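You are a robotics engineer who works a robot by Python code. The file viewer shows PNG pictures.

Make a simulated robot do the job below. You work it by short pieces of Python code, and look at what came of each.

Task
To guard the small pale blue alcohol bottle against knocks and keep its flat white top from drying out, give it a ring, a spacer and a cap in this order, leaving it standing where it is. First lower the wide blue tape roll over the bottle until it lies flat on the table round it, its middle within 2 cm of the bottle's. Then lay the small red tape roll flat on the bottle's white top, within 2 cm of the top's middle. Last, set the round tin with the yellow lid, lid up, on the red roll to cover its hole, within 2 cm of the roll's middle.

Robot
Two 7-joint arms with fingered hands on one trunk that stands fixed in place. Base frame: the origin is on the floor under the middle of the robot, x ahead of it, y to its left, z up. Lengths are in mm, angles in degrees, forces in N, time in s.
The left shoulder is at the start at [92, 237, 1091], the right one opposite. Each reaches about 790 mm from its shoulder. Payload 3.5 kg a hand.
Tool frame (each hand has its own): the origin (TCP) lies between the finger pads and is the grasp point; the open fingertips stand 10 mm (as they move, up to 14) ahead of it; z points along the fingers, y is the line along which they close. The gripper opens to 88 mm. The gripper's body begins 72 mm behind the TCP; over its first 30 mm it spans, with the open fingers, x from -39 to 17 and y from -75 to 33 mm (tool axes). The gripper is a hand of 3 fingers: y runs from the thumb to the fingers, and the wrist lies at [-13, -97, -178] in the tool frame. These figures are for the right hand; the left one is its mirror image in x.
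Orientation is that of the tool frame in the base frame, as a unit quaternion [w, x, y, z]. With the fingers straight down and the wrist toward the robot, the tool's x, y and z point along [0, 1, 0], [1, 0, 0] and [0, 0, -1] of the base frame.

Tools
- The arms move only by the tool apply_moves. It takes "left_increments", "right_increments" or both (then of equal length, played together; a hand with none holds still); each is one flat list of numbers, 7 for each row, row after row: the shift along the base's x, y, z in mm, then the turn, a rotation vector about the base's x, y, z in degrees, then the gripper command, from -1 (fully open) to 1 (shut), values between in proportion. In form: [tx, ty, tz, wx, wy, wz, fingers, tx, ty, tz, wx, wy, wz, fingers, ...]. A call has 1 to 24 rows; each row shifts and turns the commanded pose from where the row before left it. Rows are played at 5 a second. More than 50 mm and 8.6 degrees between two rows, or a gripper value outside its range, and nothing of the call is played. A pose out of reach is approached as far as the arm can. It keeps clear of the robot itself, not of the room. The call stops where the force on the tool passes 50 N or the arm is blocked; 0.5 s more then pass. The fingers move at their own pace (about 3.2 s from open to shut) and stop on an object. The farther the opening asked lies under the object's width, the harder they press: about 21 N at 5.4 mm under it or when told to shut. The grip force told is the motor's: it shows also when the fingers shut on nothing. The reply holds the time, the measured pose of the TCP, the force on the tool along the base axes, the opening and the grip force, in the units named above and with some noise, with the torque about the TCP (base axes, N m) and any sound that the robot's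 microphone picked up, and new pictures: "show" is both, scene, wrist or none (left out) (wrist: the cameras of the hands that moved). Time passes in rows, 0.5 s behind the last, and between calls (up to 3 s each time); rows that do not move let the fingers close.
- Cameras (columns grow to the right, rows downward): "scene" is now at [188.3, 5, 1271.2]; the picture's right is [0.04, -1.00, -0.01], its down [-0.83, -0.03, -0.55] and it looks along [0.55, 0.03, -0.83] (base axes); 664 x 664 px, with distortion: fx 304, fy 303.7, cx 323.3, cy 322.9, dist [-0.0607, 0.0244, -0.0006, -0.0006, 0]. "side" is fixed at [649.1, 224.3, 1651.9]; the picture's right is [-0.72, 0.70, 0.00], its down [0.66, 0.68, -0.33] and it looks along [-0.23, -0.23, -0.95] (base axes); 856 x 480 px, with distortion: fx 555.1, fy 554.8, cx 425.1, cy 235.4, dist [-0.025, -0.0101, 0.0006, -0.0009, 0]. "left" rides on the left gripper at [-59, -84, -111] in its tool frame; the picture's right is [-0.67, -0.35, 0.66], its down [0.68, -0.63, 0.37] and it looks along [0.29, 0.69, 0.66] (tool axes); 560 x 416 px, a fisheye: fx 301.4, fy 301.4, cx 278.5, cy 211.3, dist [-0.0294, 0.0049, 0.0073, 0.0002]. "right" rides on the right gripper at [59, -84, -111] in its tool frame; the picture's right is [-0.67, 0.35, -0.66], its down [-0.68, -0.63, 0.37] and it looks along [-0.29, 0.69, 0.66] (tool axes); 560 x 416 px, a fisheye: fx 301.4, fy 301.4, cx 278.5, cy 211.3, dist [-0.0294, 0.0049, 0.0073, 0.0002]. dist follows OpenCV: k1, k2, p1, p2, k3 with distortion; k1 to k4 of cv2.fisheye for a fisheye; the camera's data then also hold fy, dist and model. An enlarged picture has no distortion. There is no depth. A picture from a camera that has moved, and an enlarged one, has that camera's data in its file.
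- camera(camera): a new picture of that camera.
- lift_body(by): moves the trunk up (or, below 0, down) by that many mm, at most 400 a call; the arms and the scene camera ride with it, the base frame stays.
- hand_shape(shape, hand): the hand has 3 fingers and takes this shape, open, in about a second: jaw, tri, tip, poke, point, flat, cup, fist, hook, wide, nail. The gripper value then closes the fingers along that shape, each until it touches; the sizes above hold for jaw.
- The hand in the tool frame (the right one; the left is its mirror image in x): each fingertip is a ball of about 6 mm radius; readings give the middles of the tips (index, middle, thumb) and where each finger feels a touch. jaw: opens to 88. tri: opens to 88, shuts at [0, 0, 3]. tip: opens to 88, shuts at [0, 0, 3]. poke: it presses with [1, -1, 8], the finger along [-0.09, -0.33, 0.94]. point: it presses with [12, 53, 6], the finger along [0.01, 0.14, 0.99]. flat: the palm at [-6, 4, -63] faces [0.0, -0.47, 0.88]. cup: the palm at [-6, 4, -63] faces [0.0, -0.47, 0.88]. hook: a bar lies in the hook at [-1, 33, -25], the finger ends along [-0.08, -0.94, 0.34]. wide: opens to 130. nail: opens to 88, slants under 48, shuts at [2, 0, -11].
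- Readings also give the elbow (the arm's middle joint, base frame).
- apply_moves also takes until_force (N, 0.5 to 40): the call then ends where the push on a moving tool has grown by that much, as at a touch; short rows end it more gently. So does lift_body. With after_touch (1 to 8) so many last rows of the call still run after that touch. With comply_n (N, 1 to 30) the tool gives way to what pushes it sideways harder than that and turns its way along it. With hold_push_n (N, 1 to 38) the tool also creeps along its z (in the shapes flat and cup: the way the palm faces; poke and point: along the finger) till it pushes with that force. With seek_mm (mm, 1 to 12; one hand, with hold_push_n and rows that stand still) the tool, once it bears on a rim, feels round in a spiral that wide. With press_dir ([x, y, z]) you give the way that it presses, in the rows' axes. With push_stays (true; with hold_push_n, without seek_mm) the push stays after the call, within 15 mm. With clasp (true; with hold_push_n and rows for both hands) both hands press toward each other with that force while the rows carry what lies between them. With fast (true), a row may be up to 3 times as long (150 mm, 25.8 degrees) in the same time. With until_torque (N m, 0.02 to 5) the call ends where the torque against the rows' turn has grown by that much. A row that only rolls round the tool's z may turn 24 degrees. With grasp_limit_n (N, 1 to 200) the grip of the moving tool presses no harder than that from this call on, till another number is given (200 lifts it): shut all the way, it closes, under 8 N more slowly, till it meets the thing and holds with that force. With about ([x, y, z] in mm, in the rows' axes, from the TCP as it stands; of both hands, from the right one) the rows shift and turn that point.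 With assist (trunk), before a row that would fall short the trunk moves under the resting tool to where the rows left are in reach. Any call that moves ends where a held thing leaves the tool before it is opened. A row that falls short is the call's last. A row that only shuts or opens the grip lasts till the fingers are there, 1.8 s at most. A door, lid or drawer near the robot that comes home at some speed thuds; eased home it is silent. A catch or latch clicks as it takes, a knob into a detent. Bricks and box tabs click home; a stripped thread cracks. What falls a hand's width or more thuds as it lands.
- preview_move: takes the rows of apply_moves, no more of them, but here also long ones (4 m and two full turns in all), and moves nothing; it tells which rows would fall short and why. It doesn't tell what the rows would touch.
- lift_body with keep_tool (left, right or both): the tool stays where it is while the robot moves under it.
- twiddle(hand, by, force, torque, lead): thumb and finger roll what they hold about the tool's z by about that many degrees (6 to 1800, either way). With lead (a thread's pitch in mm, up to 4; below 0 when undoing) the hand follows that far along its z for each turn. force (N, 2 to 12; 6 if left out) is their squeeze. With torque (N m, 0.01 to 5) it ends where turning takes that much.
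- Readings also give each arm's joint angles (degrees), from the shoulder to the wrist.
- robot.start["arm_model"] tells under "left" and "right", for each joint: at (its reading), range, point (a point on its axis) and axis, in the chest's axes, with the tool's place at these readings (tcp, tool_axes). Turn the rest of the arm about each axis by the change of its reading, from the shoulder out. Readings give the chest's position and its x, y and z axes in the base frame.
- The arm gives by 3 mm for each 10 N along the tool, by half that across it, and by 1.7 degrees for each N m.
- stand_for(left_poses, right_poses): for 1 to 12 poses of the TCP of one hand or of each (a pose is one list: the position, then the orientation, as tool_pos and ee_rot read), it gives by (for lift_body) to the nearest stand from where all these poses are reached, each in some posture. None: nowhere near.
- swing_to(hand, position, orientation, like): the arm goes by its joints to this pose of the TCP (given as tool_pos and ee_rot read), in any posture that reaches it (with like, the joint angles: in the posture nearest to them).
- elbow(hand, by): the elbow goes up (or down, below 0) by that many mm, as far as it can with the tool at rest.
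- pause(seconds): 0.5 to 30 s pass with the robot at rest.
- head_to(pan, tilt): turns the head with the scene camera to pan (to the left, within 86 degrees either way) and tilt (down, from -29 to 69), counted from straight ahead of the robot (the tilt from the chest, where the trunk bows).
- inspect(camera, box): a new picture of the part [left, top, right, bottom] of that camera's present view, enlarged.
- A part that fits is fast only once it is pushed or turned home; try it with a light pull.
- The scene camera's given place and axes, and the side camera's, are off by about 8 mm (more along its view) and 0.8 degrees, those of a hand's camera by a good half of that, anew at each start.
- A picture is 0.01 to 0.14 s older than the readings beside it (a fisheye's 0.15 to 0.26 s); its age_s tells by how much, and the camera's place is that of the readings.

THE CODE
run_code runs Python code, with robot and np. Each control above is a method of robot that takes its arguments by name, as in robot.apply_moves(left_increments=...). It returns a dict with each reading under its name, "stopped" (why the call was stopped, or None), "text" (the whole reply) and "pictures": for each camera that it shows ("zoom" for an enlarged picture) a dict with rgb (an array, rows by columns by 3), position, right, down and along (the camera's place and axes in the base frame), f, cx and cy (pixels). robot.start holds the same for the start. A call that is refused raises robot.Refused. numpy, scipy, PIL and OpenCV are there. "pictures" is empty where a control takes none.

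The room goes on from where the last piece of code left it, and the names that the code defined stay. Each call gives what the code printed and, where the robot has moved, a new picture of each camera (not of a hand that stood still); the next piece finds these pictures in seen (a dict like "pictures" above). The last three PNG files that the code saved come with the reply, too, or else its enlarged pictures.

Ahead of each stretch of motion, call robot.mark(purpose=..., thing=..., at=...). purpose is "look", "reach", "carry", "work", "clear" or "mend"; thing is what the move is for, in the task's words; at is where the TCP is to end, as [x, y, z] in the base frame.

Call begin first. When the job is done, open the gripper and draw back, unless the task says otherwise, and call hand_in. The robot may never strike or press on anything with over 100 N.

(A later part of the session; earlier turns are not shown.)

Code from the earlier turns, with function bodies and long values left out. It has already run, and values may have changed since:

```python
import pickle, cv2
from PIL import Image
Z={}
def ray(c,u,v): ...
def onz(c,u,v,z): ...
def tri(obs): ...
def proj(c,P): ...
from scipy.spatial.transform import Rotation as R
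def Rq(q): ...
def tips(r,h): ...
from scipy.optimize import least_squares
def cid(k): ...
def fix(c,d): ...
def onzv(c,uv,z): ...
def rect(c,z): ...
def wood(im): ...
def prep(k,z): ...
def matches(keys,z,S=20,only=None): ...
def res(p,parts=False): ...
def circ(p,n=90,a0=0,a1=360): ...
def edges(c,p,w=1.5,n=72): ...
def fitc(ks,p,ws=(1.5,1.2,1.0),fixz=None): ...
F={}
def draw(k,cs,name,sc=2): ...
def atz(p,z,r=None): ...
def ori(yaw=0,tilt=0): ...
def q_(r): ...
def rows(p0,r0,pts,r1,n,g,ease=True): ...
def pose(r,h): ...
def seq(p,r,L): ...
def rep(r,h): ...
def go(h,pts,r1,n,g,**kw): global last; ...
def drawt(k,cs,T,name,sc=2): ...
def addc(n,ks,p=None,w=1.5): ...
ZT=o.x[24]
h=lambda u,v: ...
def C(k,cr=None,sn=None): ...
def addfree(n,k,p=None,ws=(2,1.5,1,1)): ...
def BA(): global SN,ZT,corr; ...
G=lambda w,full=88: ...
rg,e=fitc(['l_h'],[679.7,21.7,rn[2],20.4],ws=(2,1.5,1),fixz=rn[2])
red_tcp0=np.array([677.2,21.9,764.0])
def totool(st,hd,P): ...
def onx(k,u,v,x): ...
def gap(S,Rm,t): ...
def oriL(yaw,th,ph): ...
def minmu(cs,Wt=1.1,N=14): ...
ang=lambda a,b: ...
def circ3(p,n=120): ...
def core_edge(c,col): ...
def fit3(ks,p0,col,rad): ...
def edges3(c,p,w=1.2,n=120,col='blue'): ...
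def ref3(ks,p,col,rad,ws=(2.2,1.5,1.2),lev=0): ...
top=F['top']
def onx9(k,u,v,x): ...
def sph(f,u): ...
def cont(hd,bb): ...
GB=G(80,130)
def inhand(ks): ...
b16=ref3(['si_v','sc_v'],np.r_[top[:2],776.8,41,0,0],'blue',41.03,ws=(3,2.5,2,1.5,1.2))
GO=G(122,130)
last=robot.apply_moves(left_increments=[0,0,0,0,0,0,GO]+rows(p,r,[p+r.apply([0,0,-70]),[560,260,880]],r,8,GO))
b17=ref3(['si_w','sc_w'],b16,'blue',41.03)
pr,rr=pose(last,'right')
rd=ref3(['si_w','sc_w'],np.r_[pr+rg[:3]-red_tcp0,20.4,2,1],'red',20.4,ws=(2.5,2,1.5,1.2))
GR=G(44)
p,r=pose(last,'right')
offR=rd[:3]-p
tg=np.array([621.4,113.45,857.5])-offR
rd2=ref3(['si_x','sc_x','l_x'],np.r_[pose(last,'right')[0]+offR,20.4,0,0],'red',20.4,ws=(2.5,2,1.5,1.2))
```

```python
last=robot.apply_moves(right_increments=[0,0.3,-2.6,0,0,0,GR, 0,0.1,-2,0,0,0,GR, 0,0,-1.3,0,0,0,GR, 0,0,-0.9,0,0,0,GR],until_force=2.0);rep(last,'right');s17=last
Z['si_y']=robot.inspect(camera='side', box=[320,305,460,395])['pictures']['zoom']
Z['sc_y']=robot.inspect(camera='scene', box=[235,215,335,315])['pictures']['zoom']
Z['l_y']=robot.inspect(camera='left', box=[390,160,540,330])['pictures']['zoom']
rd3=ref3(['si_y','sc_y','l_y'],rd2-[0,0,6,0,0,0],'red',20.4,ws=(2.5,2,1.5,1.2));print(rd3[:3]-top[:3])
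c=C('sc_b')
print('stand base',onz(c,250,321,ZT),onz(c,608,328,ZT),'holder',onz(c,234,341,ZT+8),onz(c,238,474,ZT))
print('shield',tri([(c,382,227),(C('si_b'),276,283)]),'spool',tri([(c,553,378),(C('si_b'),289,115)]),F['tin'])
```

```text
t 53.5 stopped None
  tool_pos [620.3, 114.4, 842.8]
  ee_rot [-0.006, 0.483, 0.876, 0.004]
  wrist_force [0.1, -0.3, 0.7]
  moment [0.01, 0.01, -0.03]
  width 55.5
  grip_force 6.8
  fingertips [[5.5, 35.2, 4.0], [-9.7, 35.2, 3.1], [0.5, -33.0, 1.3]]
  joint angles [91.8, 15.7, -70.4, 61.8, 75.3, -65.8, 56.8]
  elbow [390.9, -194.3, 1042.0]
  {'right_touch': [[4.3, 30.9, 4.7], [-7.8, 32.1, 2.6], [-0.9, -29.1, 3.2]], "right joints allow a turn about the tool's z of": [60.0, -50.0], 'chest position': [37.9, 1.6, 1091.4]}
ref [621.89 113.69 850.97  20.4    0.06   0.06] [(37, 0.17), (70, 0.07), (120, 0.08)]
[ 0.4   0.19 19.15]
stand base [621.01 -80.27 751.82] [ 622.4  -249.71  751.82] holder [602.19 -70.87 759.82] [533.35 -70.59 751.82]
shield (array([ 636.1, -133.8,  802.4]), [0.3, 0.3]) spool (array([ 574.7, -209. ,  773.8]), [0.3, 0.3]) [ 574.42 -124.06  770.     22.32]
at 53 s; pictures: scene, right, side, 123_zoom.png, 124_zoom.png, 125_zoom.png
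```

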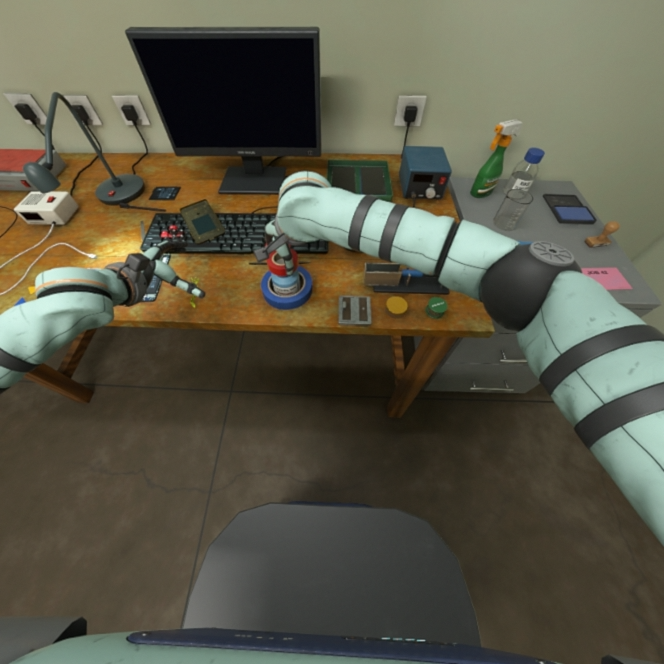

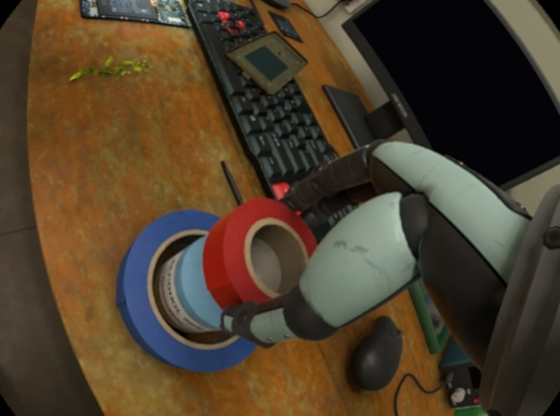

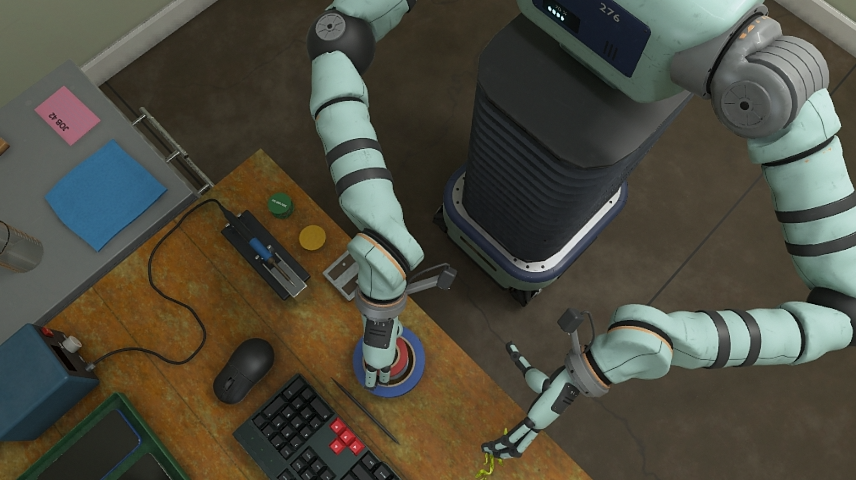

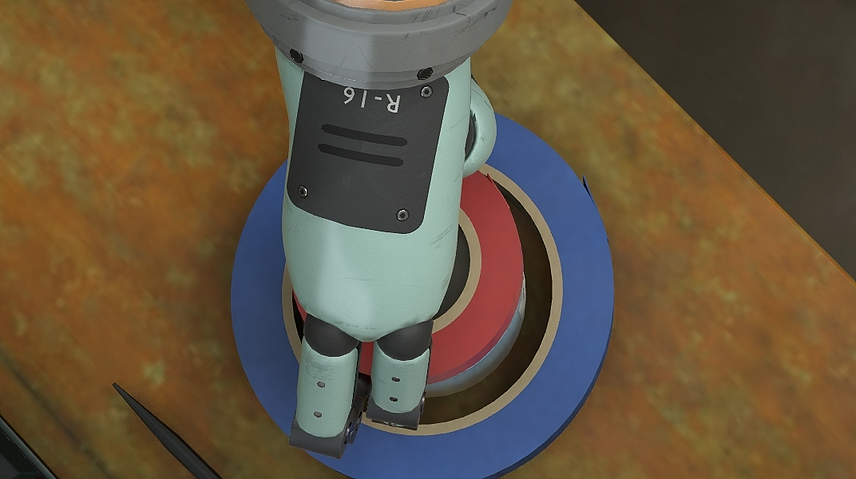

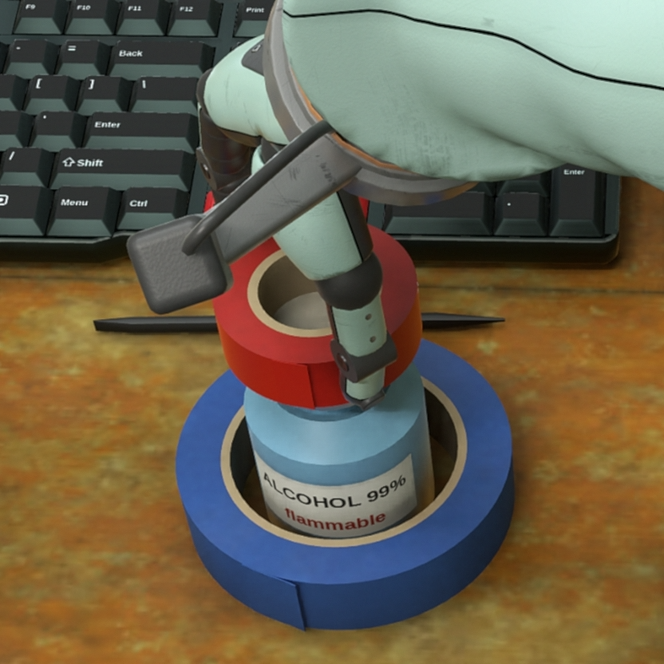

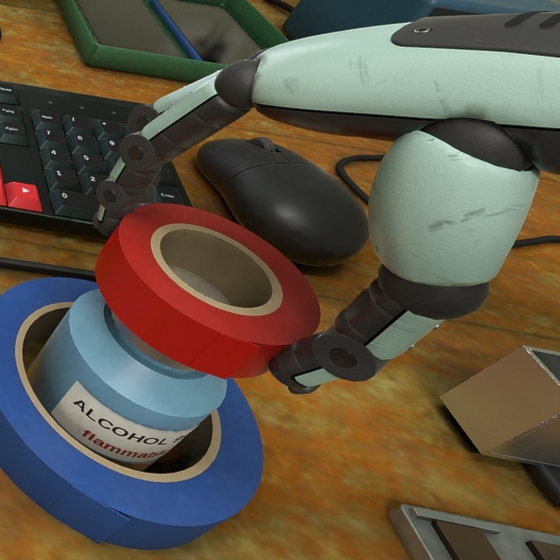

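```python
p,r=pose(last,'right');p[2]=844
robot.mark(purpose='clear',thing='small red tape roll',at=[620.3,114.4,876])
last=robot.apply_moves(right_increments=[0,0,0,0,0,0,G(74)]+rows(p,r,[p+[0,0,32]],r,3,G(74)));rep(last,'right')
assert last['stopped'] is None and last['right_width']>68
RT=ori(45);tin=F['tin'];tgT=np.r_[tin[:2],763.5]+RT.apply([1.2,-0.3,0])
robot.mark(purpose='reach',thing='round tin with the yellow lid',at=tgT.round(1).tolist())
go('right',[[590,-60,885],[tgT[0],tgT[1],860],[tgT[0],tgT[1],790]],RT,12,G(62));s18=last
Z['si_z']=robot.inspect(camera='side', box=[320,305,460,395])['pictures']['zoom']
Z['sc_z']=robot.inspect(camera='scene', box=[235,215,335,315])['pictures']['zoom']
Z['l_z']=robot.inspect(camera='left', box=[390,160,540,330])['pictures']['zoom']
rd4=ref3(['si_z','sc_z','l_z'],rd3,'red',20.4,ws=(2.5,2,1.5,1.2));print(rd4[:3]-top[:3])
Z['r_z']=robot.inspect(camera='right', box=[150,150,360,360])['pictures']['zoom']
Z['si_z2']=robot.inspect(camera='side', box=[245,185,385,275])['pictures']['zoom']
drawt('l_z',[circ3(rd4)],[],'l_z.png')
for k in ('r_z','si_z2'): drawt(k,[tin,atz(tin,ZT)],tips(last,'right'),k+'.png')
print(fitc(['r_z'],tin,ws=(2.5,2,1.5,1),fixz=tin[2]-1))
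```

```text
t 55.5 stopped None
  tool_pos [620.0, 114.3, 876.1]
  ee_rot [-0.006, 0.483, 0.876, 0.004]
  wrist_force [0.3, -0.2, -0.1]
  moment [0.06, 0.0, 0.0]
  width 73.4
  grip_force 0.0
  fingertips [[5.2, 42.6, 4.0], [-10.0, 42.2, 2.8], [0.2, -44.0, 1.9]]
  joint angles [94.3, 17.1, -68.6, 63.8, 78.5, -69.7, 57.8]
  elbow [392.6, -198.0, 1058.5]
  {"right joints allow a turn about the tool's z of": [60.0, -50.0], 'chest position': [37.9, 1.6, 1091.3]}
t 59.1 stopped None
  tool_pos [572.2, -122.3, 789.2]
  ee_rot [-0.001, 0.383, 0.924, 0.0]
  wrist_force [-0.6, 0.5, -0.1]
  moment [0.03, -0.02, 0.03]
  width 61.9
  grip_force 0.1
  fingertips [[4.7, 37.2, 3.6], [-8.9, 37.4, 3.1], [-0.1, -38.1, 2.3]]
  joint angles [70.2, 55.2, -66.3, 96.1, 81.0, -52.6, 28.1]
  elbow [326.6, -418.5, 1020.4]
  {"right joints allow a turn about the tool's z of": [100.0, -110.0], 'chest position': [36.6, 1.1, 1090.6]}
ref [622.24 113.84 851.23  20.4    1.4    1.64] [(120, 0.14), (118, 0.33), (88, 0.36)]
[ 0.75  0.34 19.41]
(array([ 574.14, -122.75,  769.  ,   22.33]), 0.06)
at 59 s; pictures: scene, right, side, l_z.png, r_z.png, si_z2.png
```

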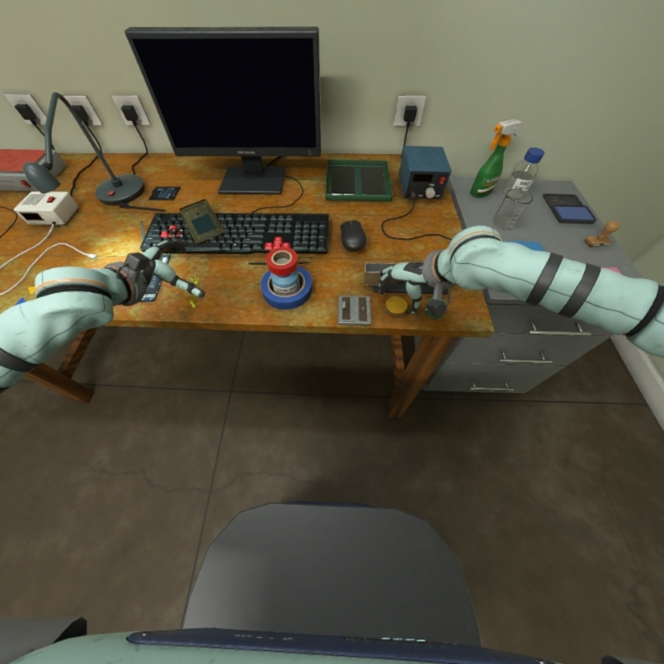

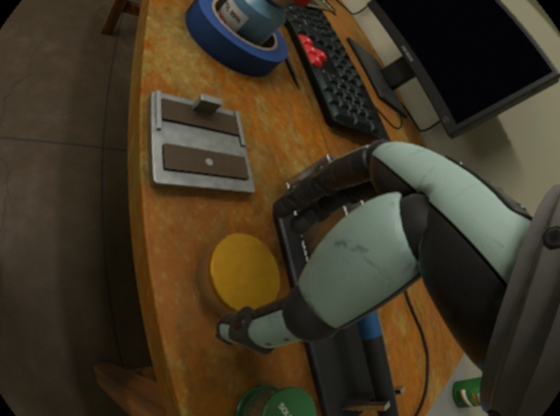

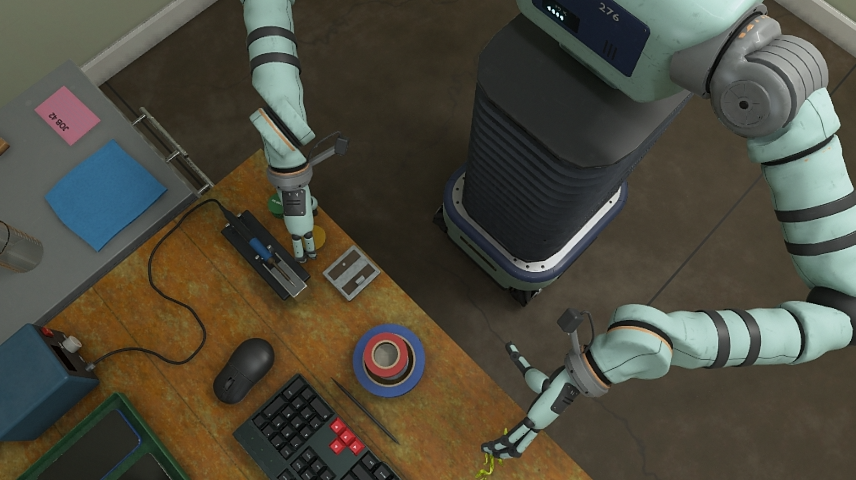

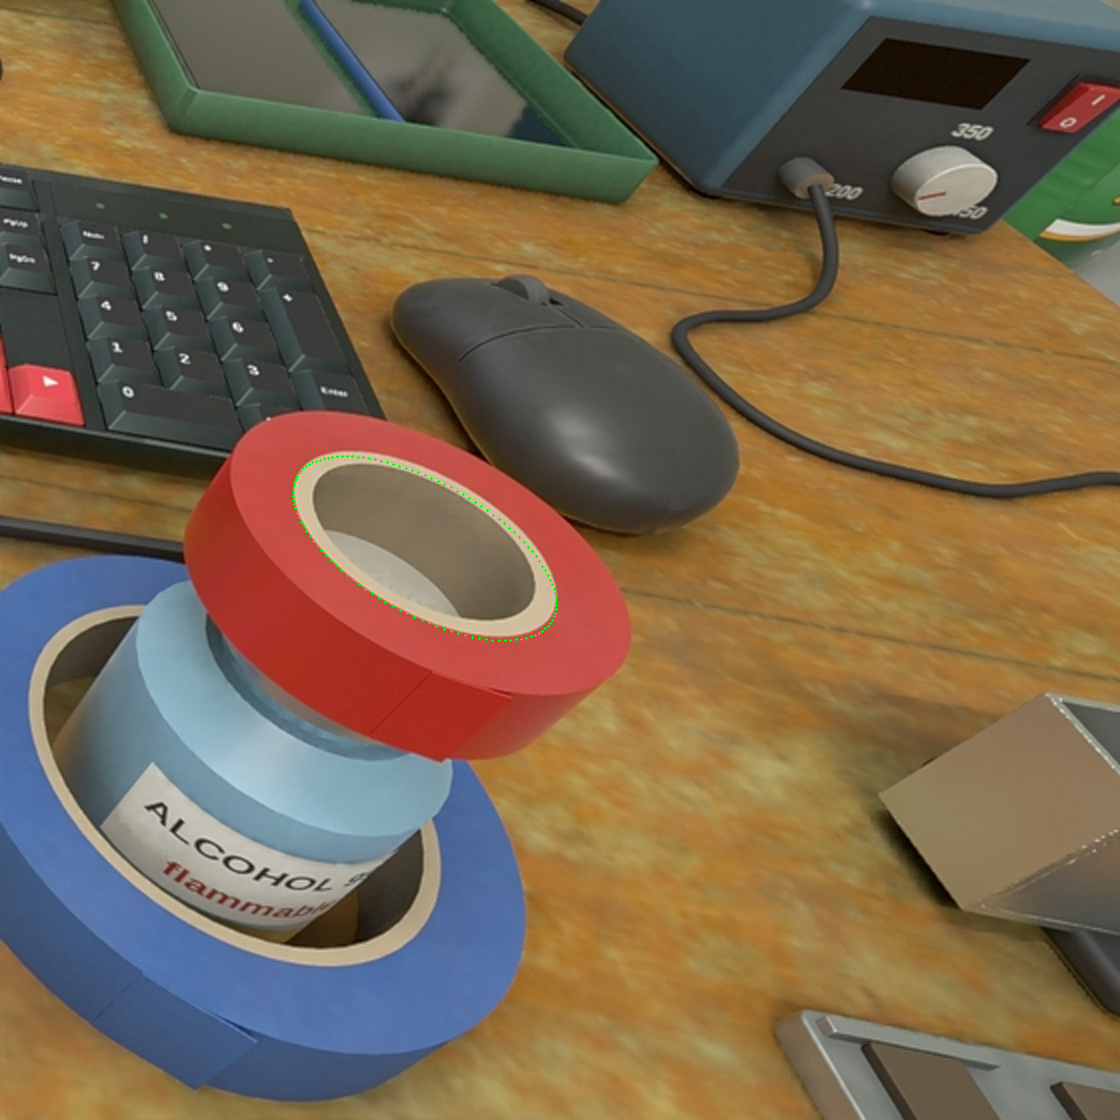

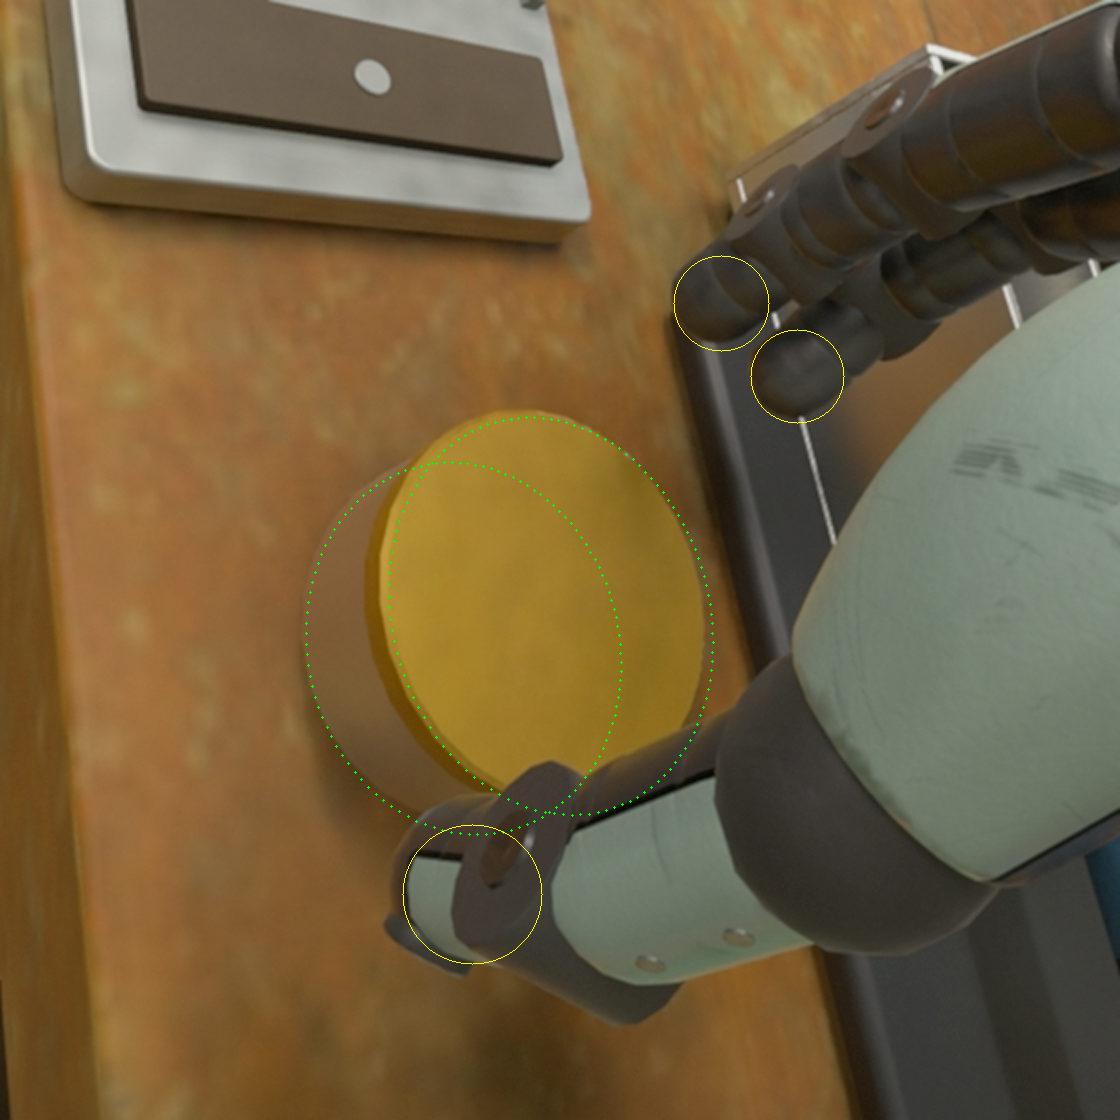

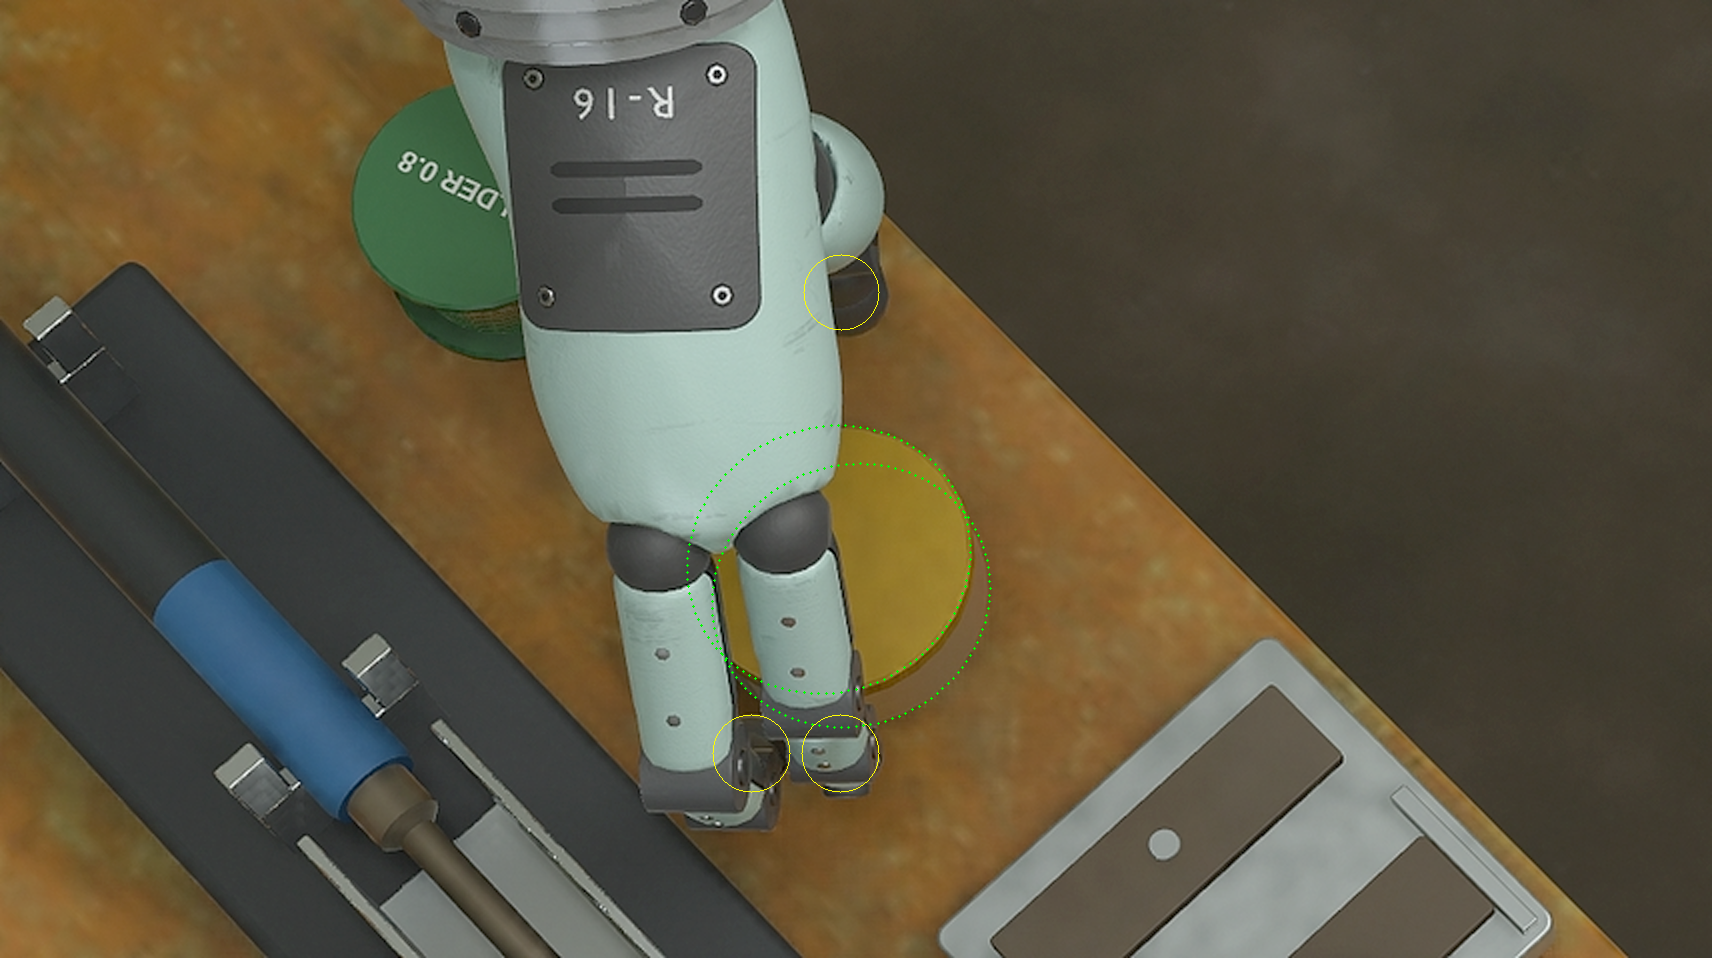

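```python
for k in ('l_y','l_z','sc_z'): ref3([k],rd3,'red',20.4,ws=(2,1.5,1.2))
p,r=pose(last,'right');GT=G(28)
rw=rows(p,r,[p+[0.9,-0.4,-26.0]],r,4,G(62))
last=robot.apply_moves(right_increments=rw+[0,0,0,0,0,0,G(62)]+[0,0,0,0,0,0,GT],grasp_limit_n=7);rep(last,'right');s19=last
Z['r_aa']=robot.inspect(camera='right', box=[170,150,380,360])['pictures']['zoom']
Z['sc_aa']=robot.inspect(camera='scene', box=[350,255,450,345])['pictures']['zoom']
t2,e=fitc(['sc_aa'],tin,ws=(2.5,2,1.5,1),fixz=tin[2]);print(t2,e);cont('right',np.r_[t2,0,0])
```

```text
ref [621.78 113.72 851.03  20.4    0.16   0.06] [(120, 0.02)]
ref [624.33 112.51 850.37  20.4   -0.12  -0.07] [(120, 0.03)]
ref [623.18 114.05 849.73  20.4   -0.06  -0.1 ] [(120, 0.01)]
t 61.5 stopped None
  tool_pos [572.7, -124.8, 762.6]
  ee_rot [-0.001, 0.383, 0.924, 0.001]
  wrist_force [0.3, 0.6, -0.1]
  moment [0.01, 0.02, 0.02]
  width 38.8
  grip_force 4.6
  fingertips [[4.8, 25.2, 2.9], [-9.9, 24.9, 2.3], [-0.4, -26.0, 1.9]]
  joint angles [67.9, 53.4, -66.7, 93.6, 78.5, -50.1, 26.2]
  elbow [322.7, -413.8, 1004.5]
  {'left_mean force': [-0.06, 0.0, -0.04], 'right_mean force': [0.09, 0.09, 0.12], 'right_touch': [[3.5, 20.9, 3.2], [-8.8, 21.8, 3.2], [-0.1, -22.2, 1.8]], "right joints allow a turn about the tool's z of": [140.0, -100.0], 'chest position': [36.6, 1.0, 1090.5]}
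[ 574.47 -124.68  770.     22.32] 0.14
[ 10.54  17.14 -10.57] 20.1 58.4
[ 19.87   9.07 -10.6 ] 21.8 24.5
[-17.4  -15.87  -9.22] 23.6 -137.6
at 62 s; pictures: scene, right, side, 136_zoom.png, 137_zoom.png
```

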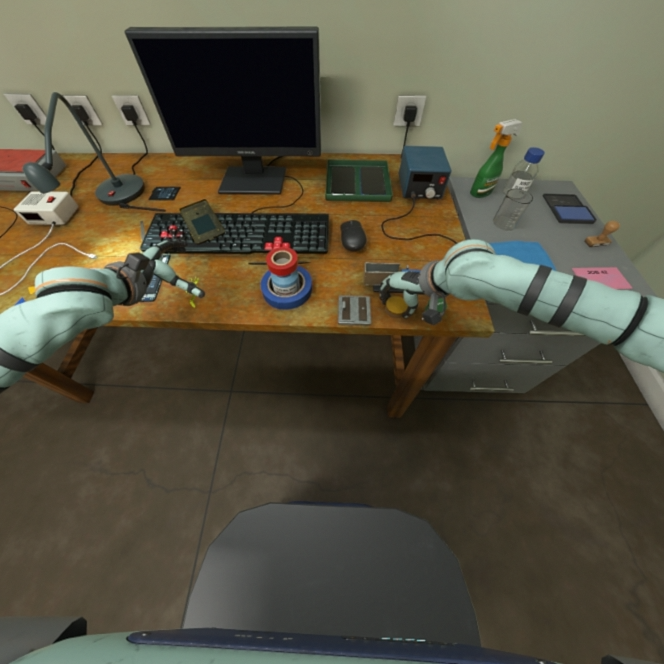

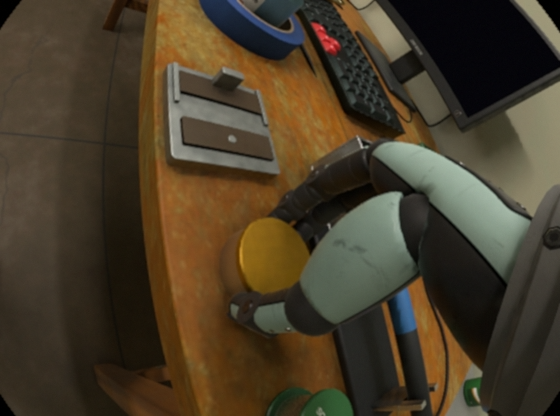

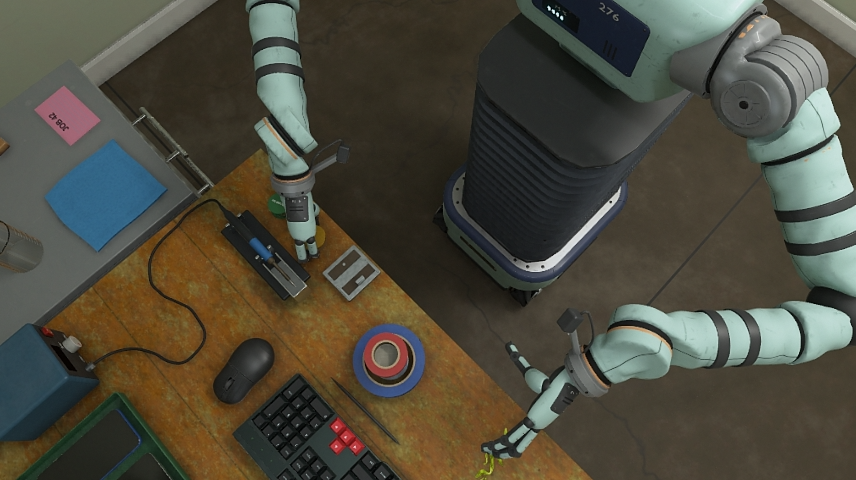

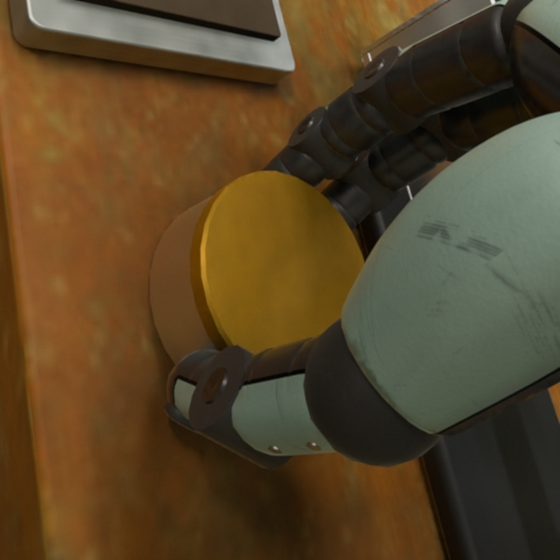

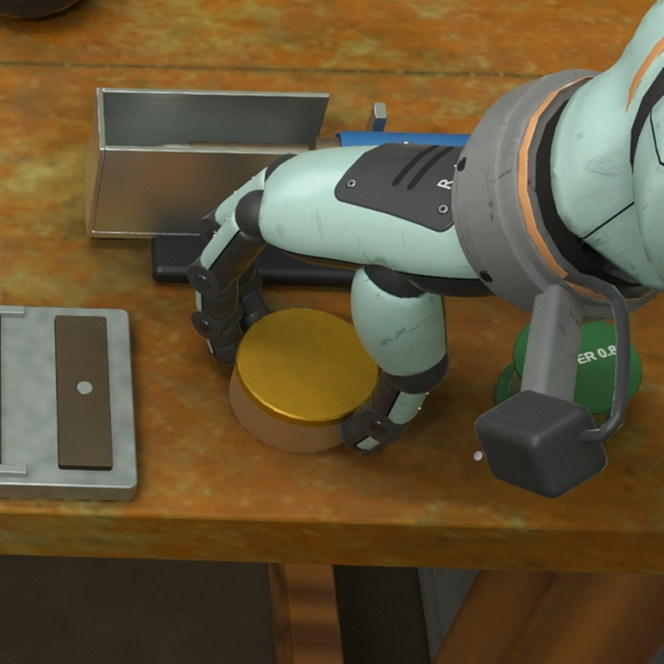

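```python
rd5=fitc(['si_z'],[622,113.7,851.0,20.4],fixz=851.0)[0];print(rd5)
p,r=pose(last,'right');p=np.array([573.0,-123.9,763.0]);offT=t2[:3]-p
tg=np.r_[rd5[:2],851.0+18.2+7]-offT;print(tg)
pts=[[p[0],p[1],900],[p[0]+8,p[1]+30,900],[tg[0],tg[1]-10,900],tg]
X=p+np.cumsum(np.array(rows(p,r,pts,r,15,GT)).reshape(-1,7)[:,:3],0);print(X.round())
robot.mark(purpose='carry',thing='round tin with the yellow lid',at=(tg-[0,0,7]).round(1).tolist())
last=robot.apply_moves(right_increments=rows(p,r,pts,r,15,GT));rep(last,'right');s20=last
Z['si_ab']=robot.inspect(camera='side', box=[320,305,460,395])['pictures']['zoom']
Z['sc_ab']=robot.inspect(camera='scene', box=[235,215,335,315])['pictures']['zoom']
Z['l_ab']=robot.inspect(camera='left', box=[410,170,540,310])['pictures']['zoom']
Z['r_ab']=robot.inspect(camera='right', box=[170,150,380,360])['pictures']['zoom']
tq=np.r_[pose(last,'right')[0]+offT,22.3]
for k in ('si_ab','l_ab','r_ab'): drawt(k,[rd5,tq],[],k+'.png')
```

```text
[622.23 114.   851.    20.3 ]
[620.76 114.78 869.2 ]
[[ 573. -124.  771.]
 [ 573. -124.  785.]
 [ 573. -122.  804.]
 [ 574. -119.  827.]
 [ 576. -109.  852.]
 [ 581.  -89.  873.]
 [ 587.  -61.  885.]
 [ 593.  -30.  891.]
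 [ 599.    1.  893.]
 [ 605.   30.  892.]
 [ 610.   57.  889.]
 [ 615.   79.  886.]
 [ 618.   97.  881.]
 [ 620.  109.  875.]
 [ 621.  115.  869.]]
t 65.1 stopped None
  tool_pos [622.9, 114.3, 871.0]
  ee_rot [-0.001, 0.383, 0.924, 0.0]
  wrist_force [0.4, 0.3, -0.6]
  moment [-0.02, 0.04, 0.01]
  width 37.7
  grip_force 4.7
  fingertips [[4.8, 24.4, 3.6], [-9.9, 24.9, 2.3], [1.2, -26.1, 3.1]]
  joint angles [93.6, 17.1, -67.8, 59.8, 85.7, -63.8, 36.6]
  elbow [392.3, -198.0, 1055.7]
  {'right_touch': [[4.3, 19.6, 3.0], [-7.6, 19.8, 3.3], [0.1, -21.9, 2.1]], "right joints allow a turn about the tool's z of": [70.0, -40.0], 'chest position': [37.6, 1.6, 1090.5]}
at 65 s; pictures: scene, right, side, si_ab.png, l_ab.png, r_ab.png
```

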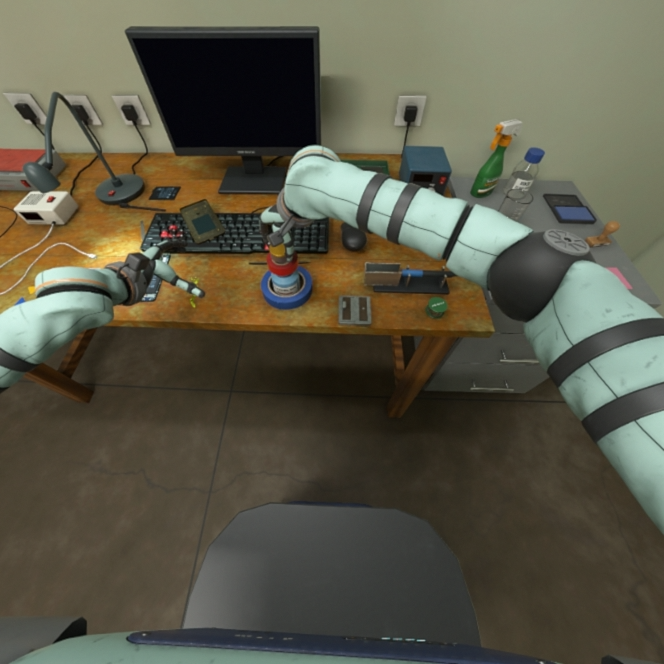

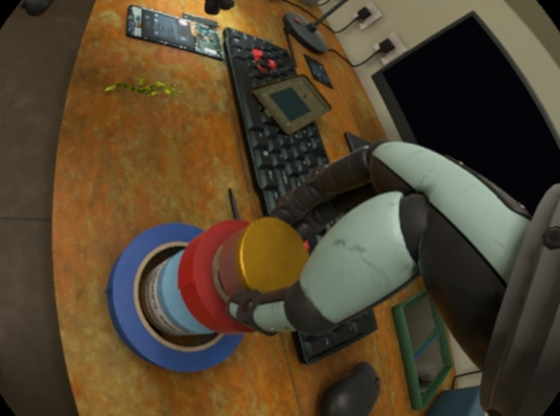

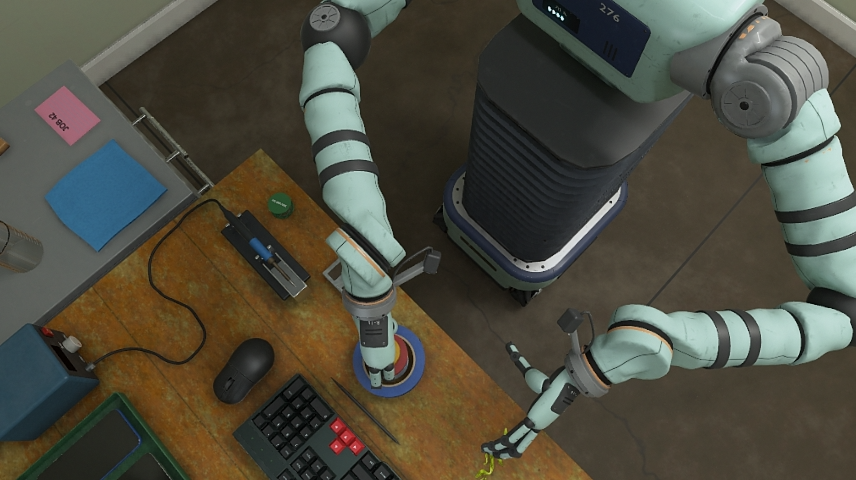

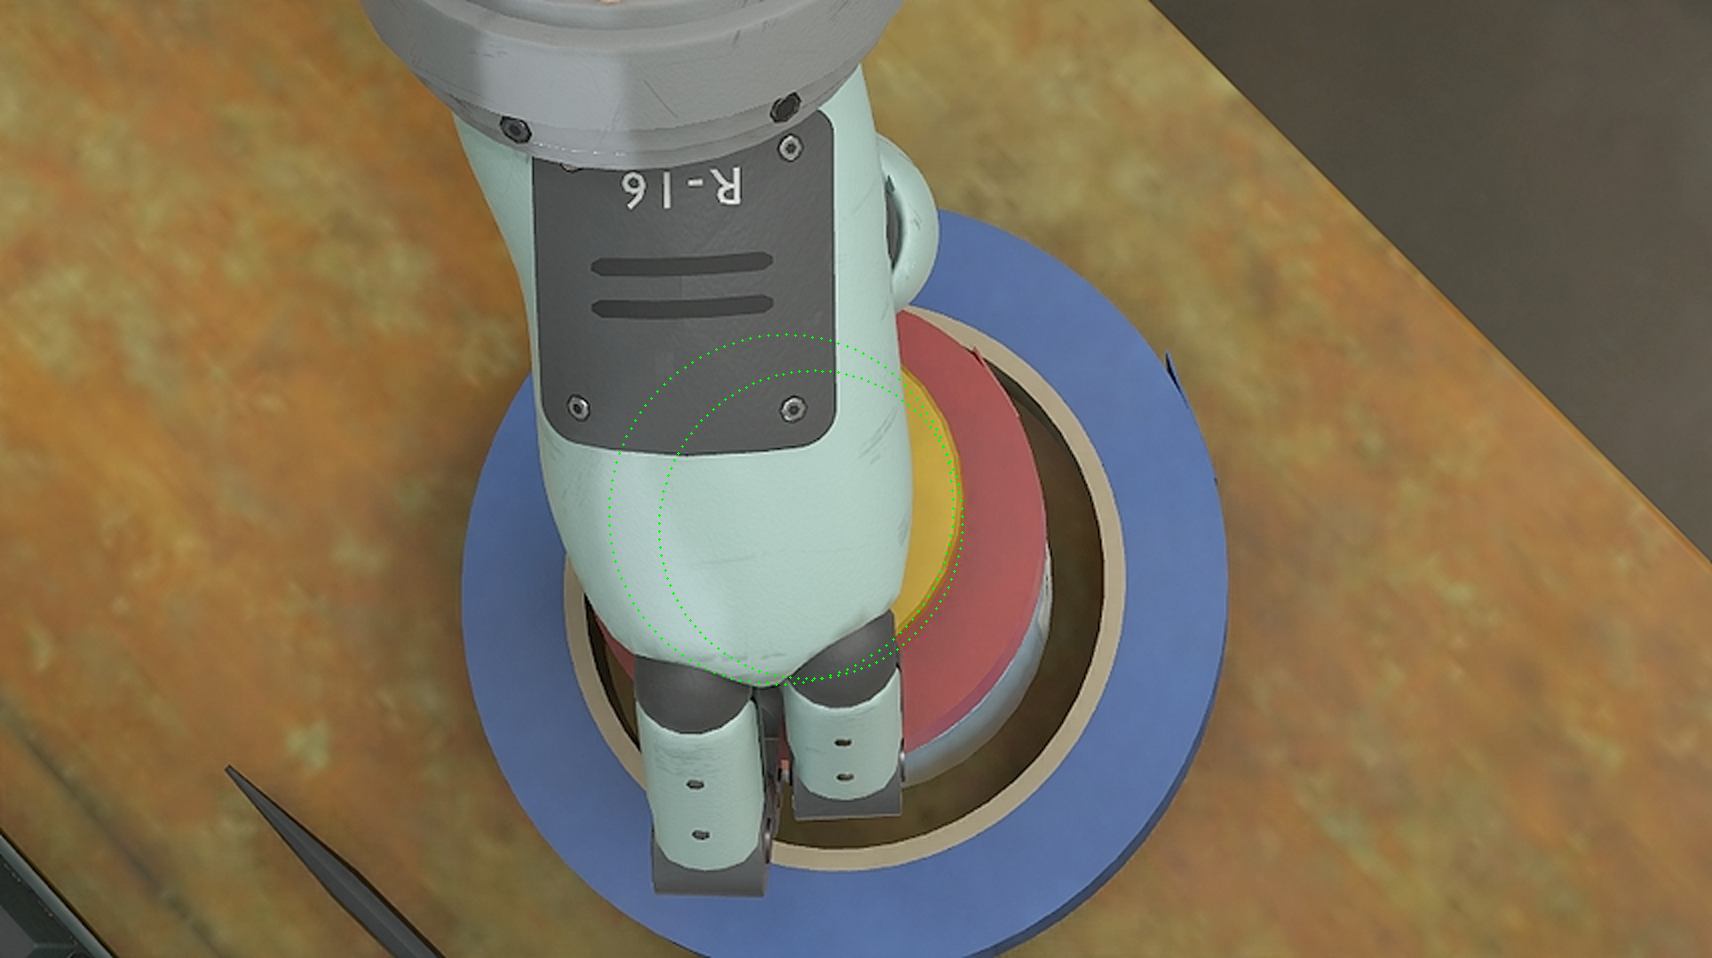

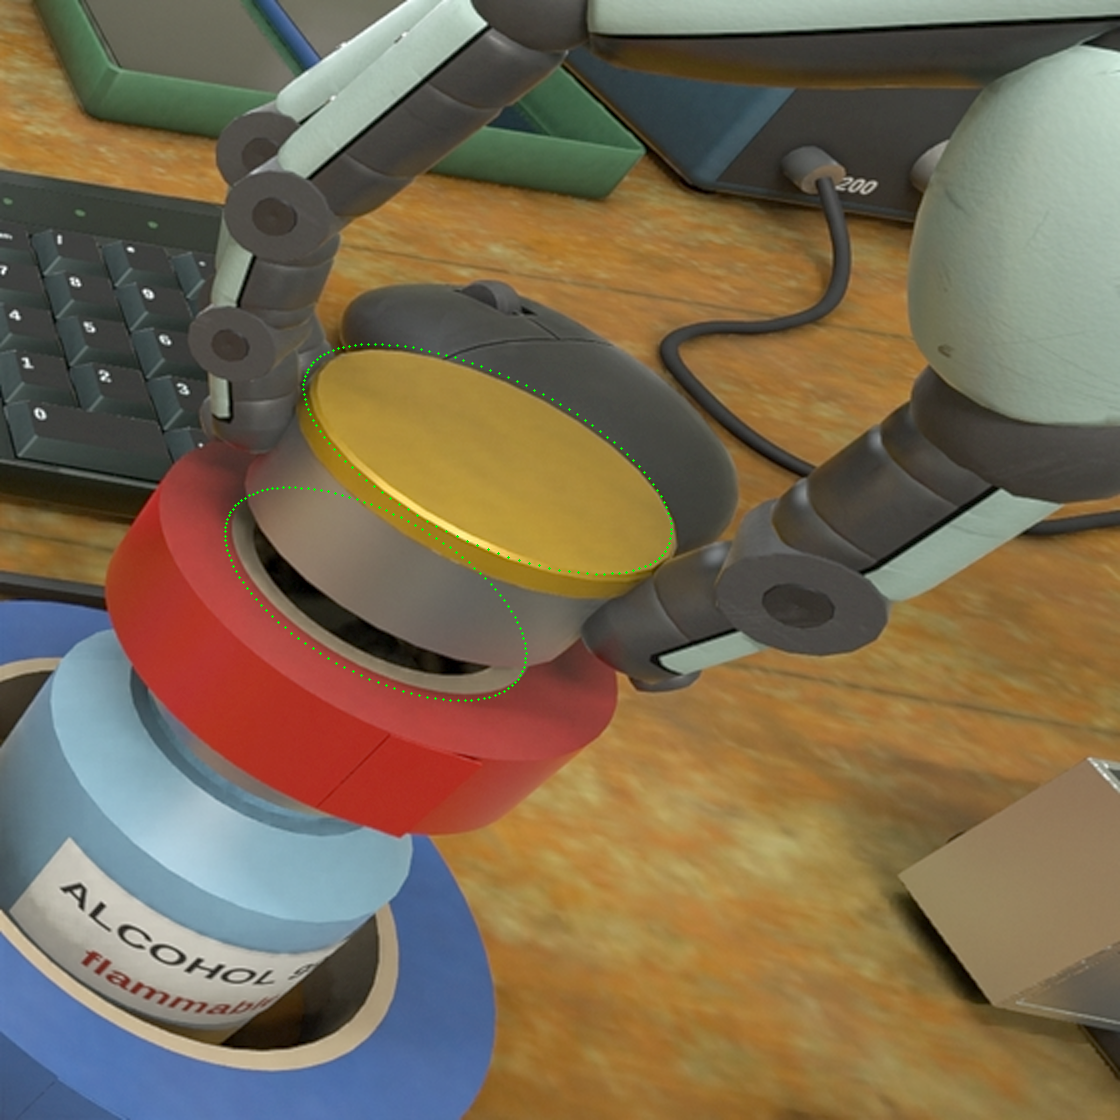

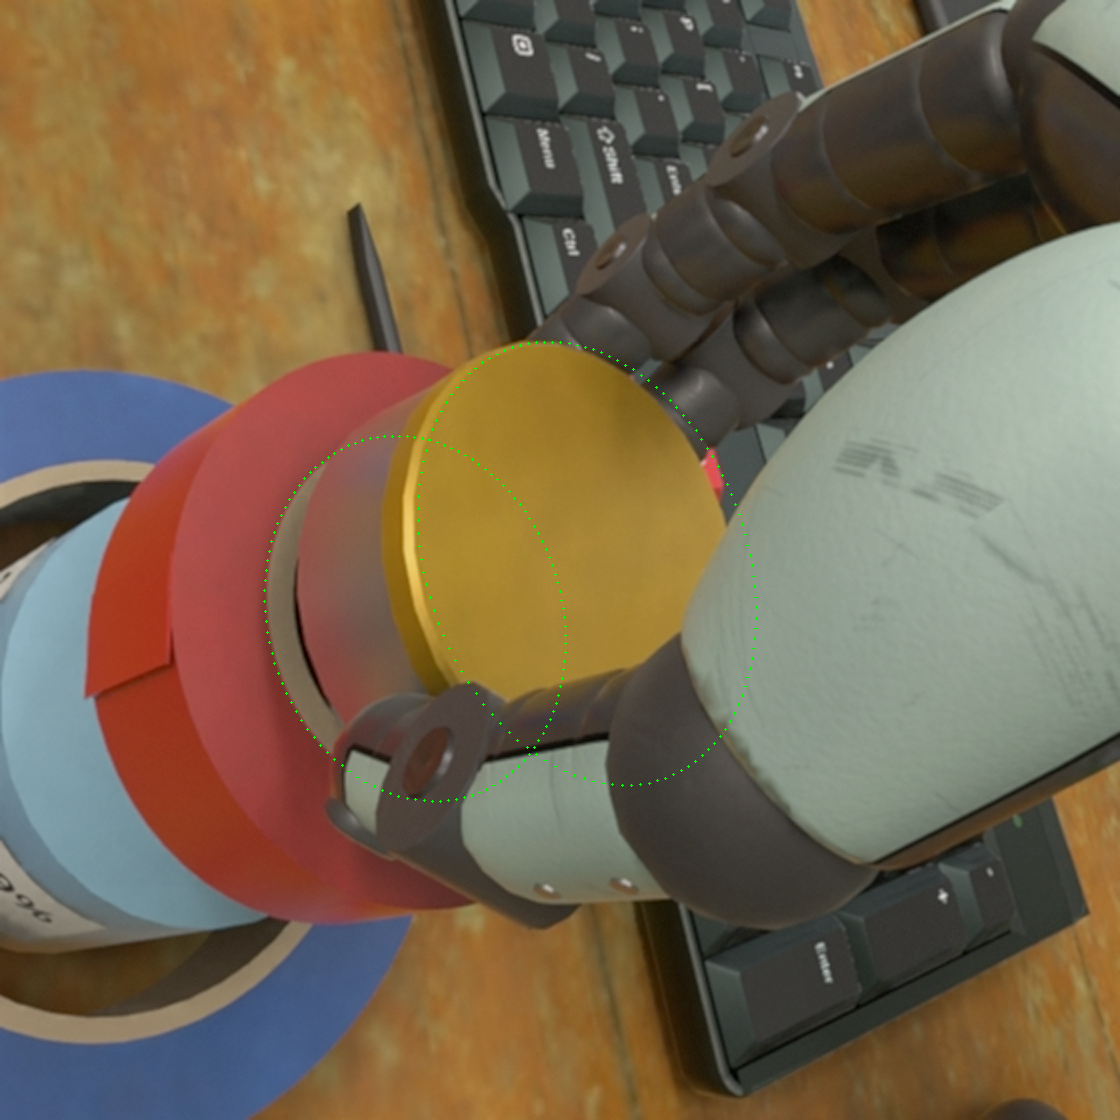

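```python
def rel(ks,tq):
    cs=[]
    for k in ks:
        ro,e=fitc([k],[rd5[0],rd5[1],851,30.9],ws=(2,1.5,1,.8),fixz=851.) if not k.startswith('si') else (rd5,0)
        c=C(k);c['position']=c['position']+np.r_[rd5[:2]-ro[:2],0];cs.append(c);print(k,ro,e)
    q=np.array(tq,float)
    for w in (2.5,1.5,1,.8):
        E=[edges(c,q,w) for c in cs]
        o=least_squares(lambda x:np.concatenate([np.linalg.norm(onzv(c,e,x[2])[:,:2]-x[:2],axis=1)-22.3 for c,e in zip(cs,E)]),q[:3],loss='cauchy',f_scale=.2);q=np.r_[o.x,22.3]
    print('tin rel red',q[:3]-rd5[:3],np.median(abs(o.fun)));return q,cs
t3,cs=rel(['l_ab','r_ab','sc_ab'],[622.8,114,876.8,22.3])
Z['l_tmp']=Z['l_ab']
ims=[]
for c in cs:
    im=cv2.resize(c['rgb'],None,fx=2,fy=2)
    for pp in (t3,atz(rd5,851,30.9)):
        for u in proj(c,circ(pp,120)): cv2.circle(im,(int(2*u[0]+1),int(2*u[1]+1)),1,(0,255,0),-1)
    m=(2*proj(c,t3[:3]-[0,0,15])[0]).astype(int);ims.append(im[max(0,m[1]-330):,max(0,m[0]-330):][:660,:660])
Image.fromarray(np.hstack(ims)).save('a.png')
```

```text
l_ab [623.79 112.59 851.    31.  ] 0.07
r_ab [622.42 113.88 851.    30.83] 0.06
sc_ab [621.89 113.67 851.    30.98] 0.09
tin rel red [ 0.93 -0.18 25.88] 0.2548197405180428
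at 65 s; pictures: a.png
```

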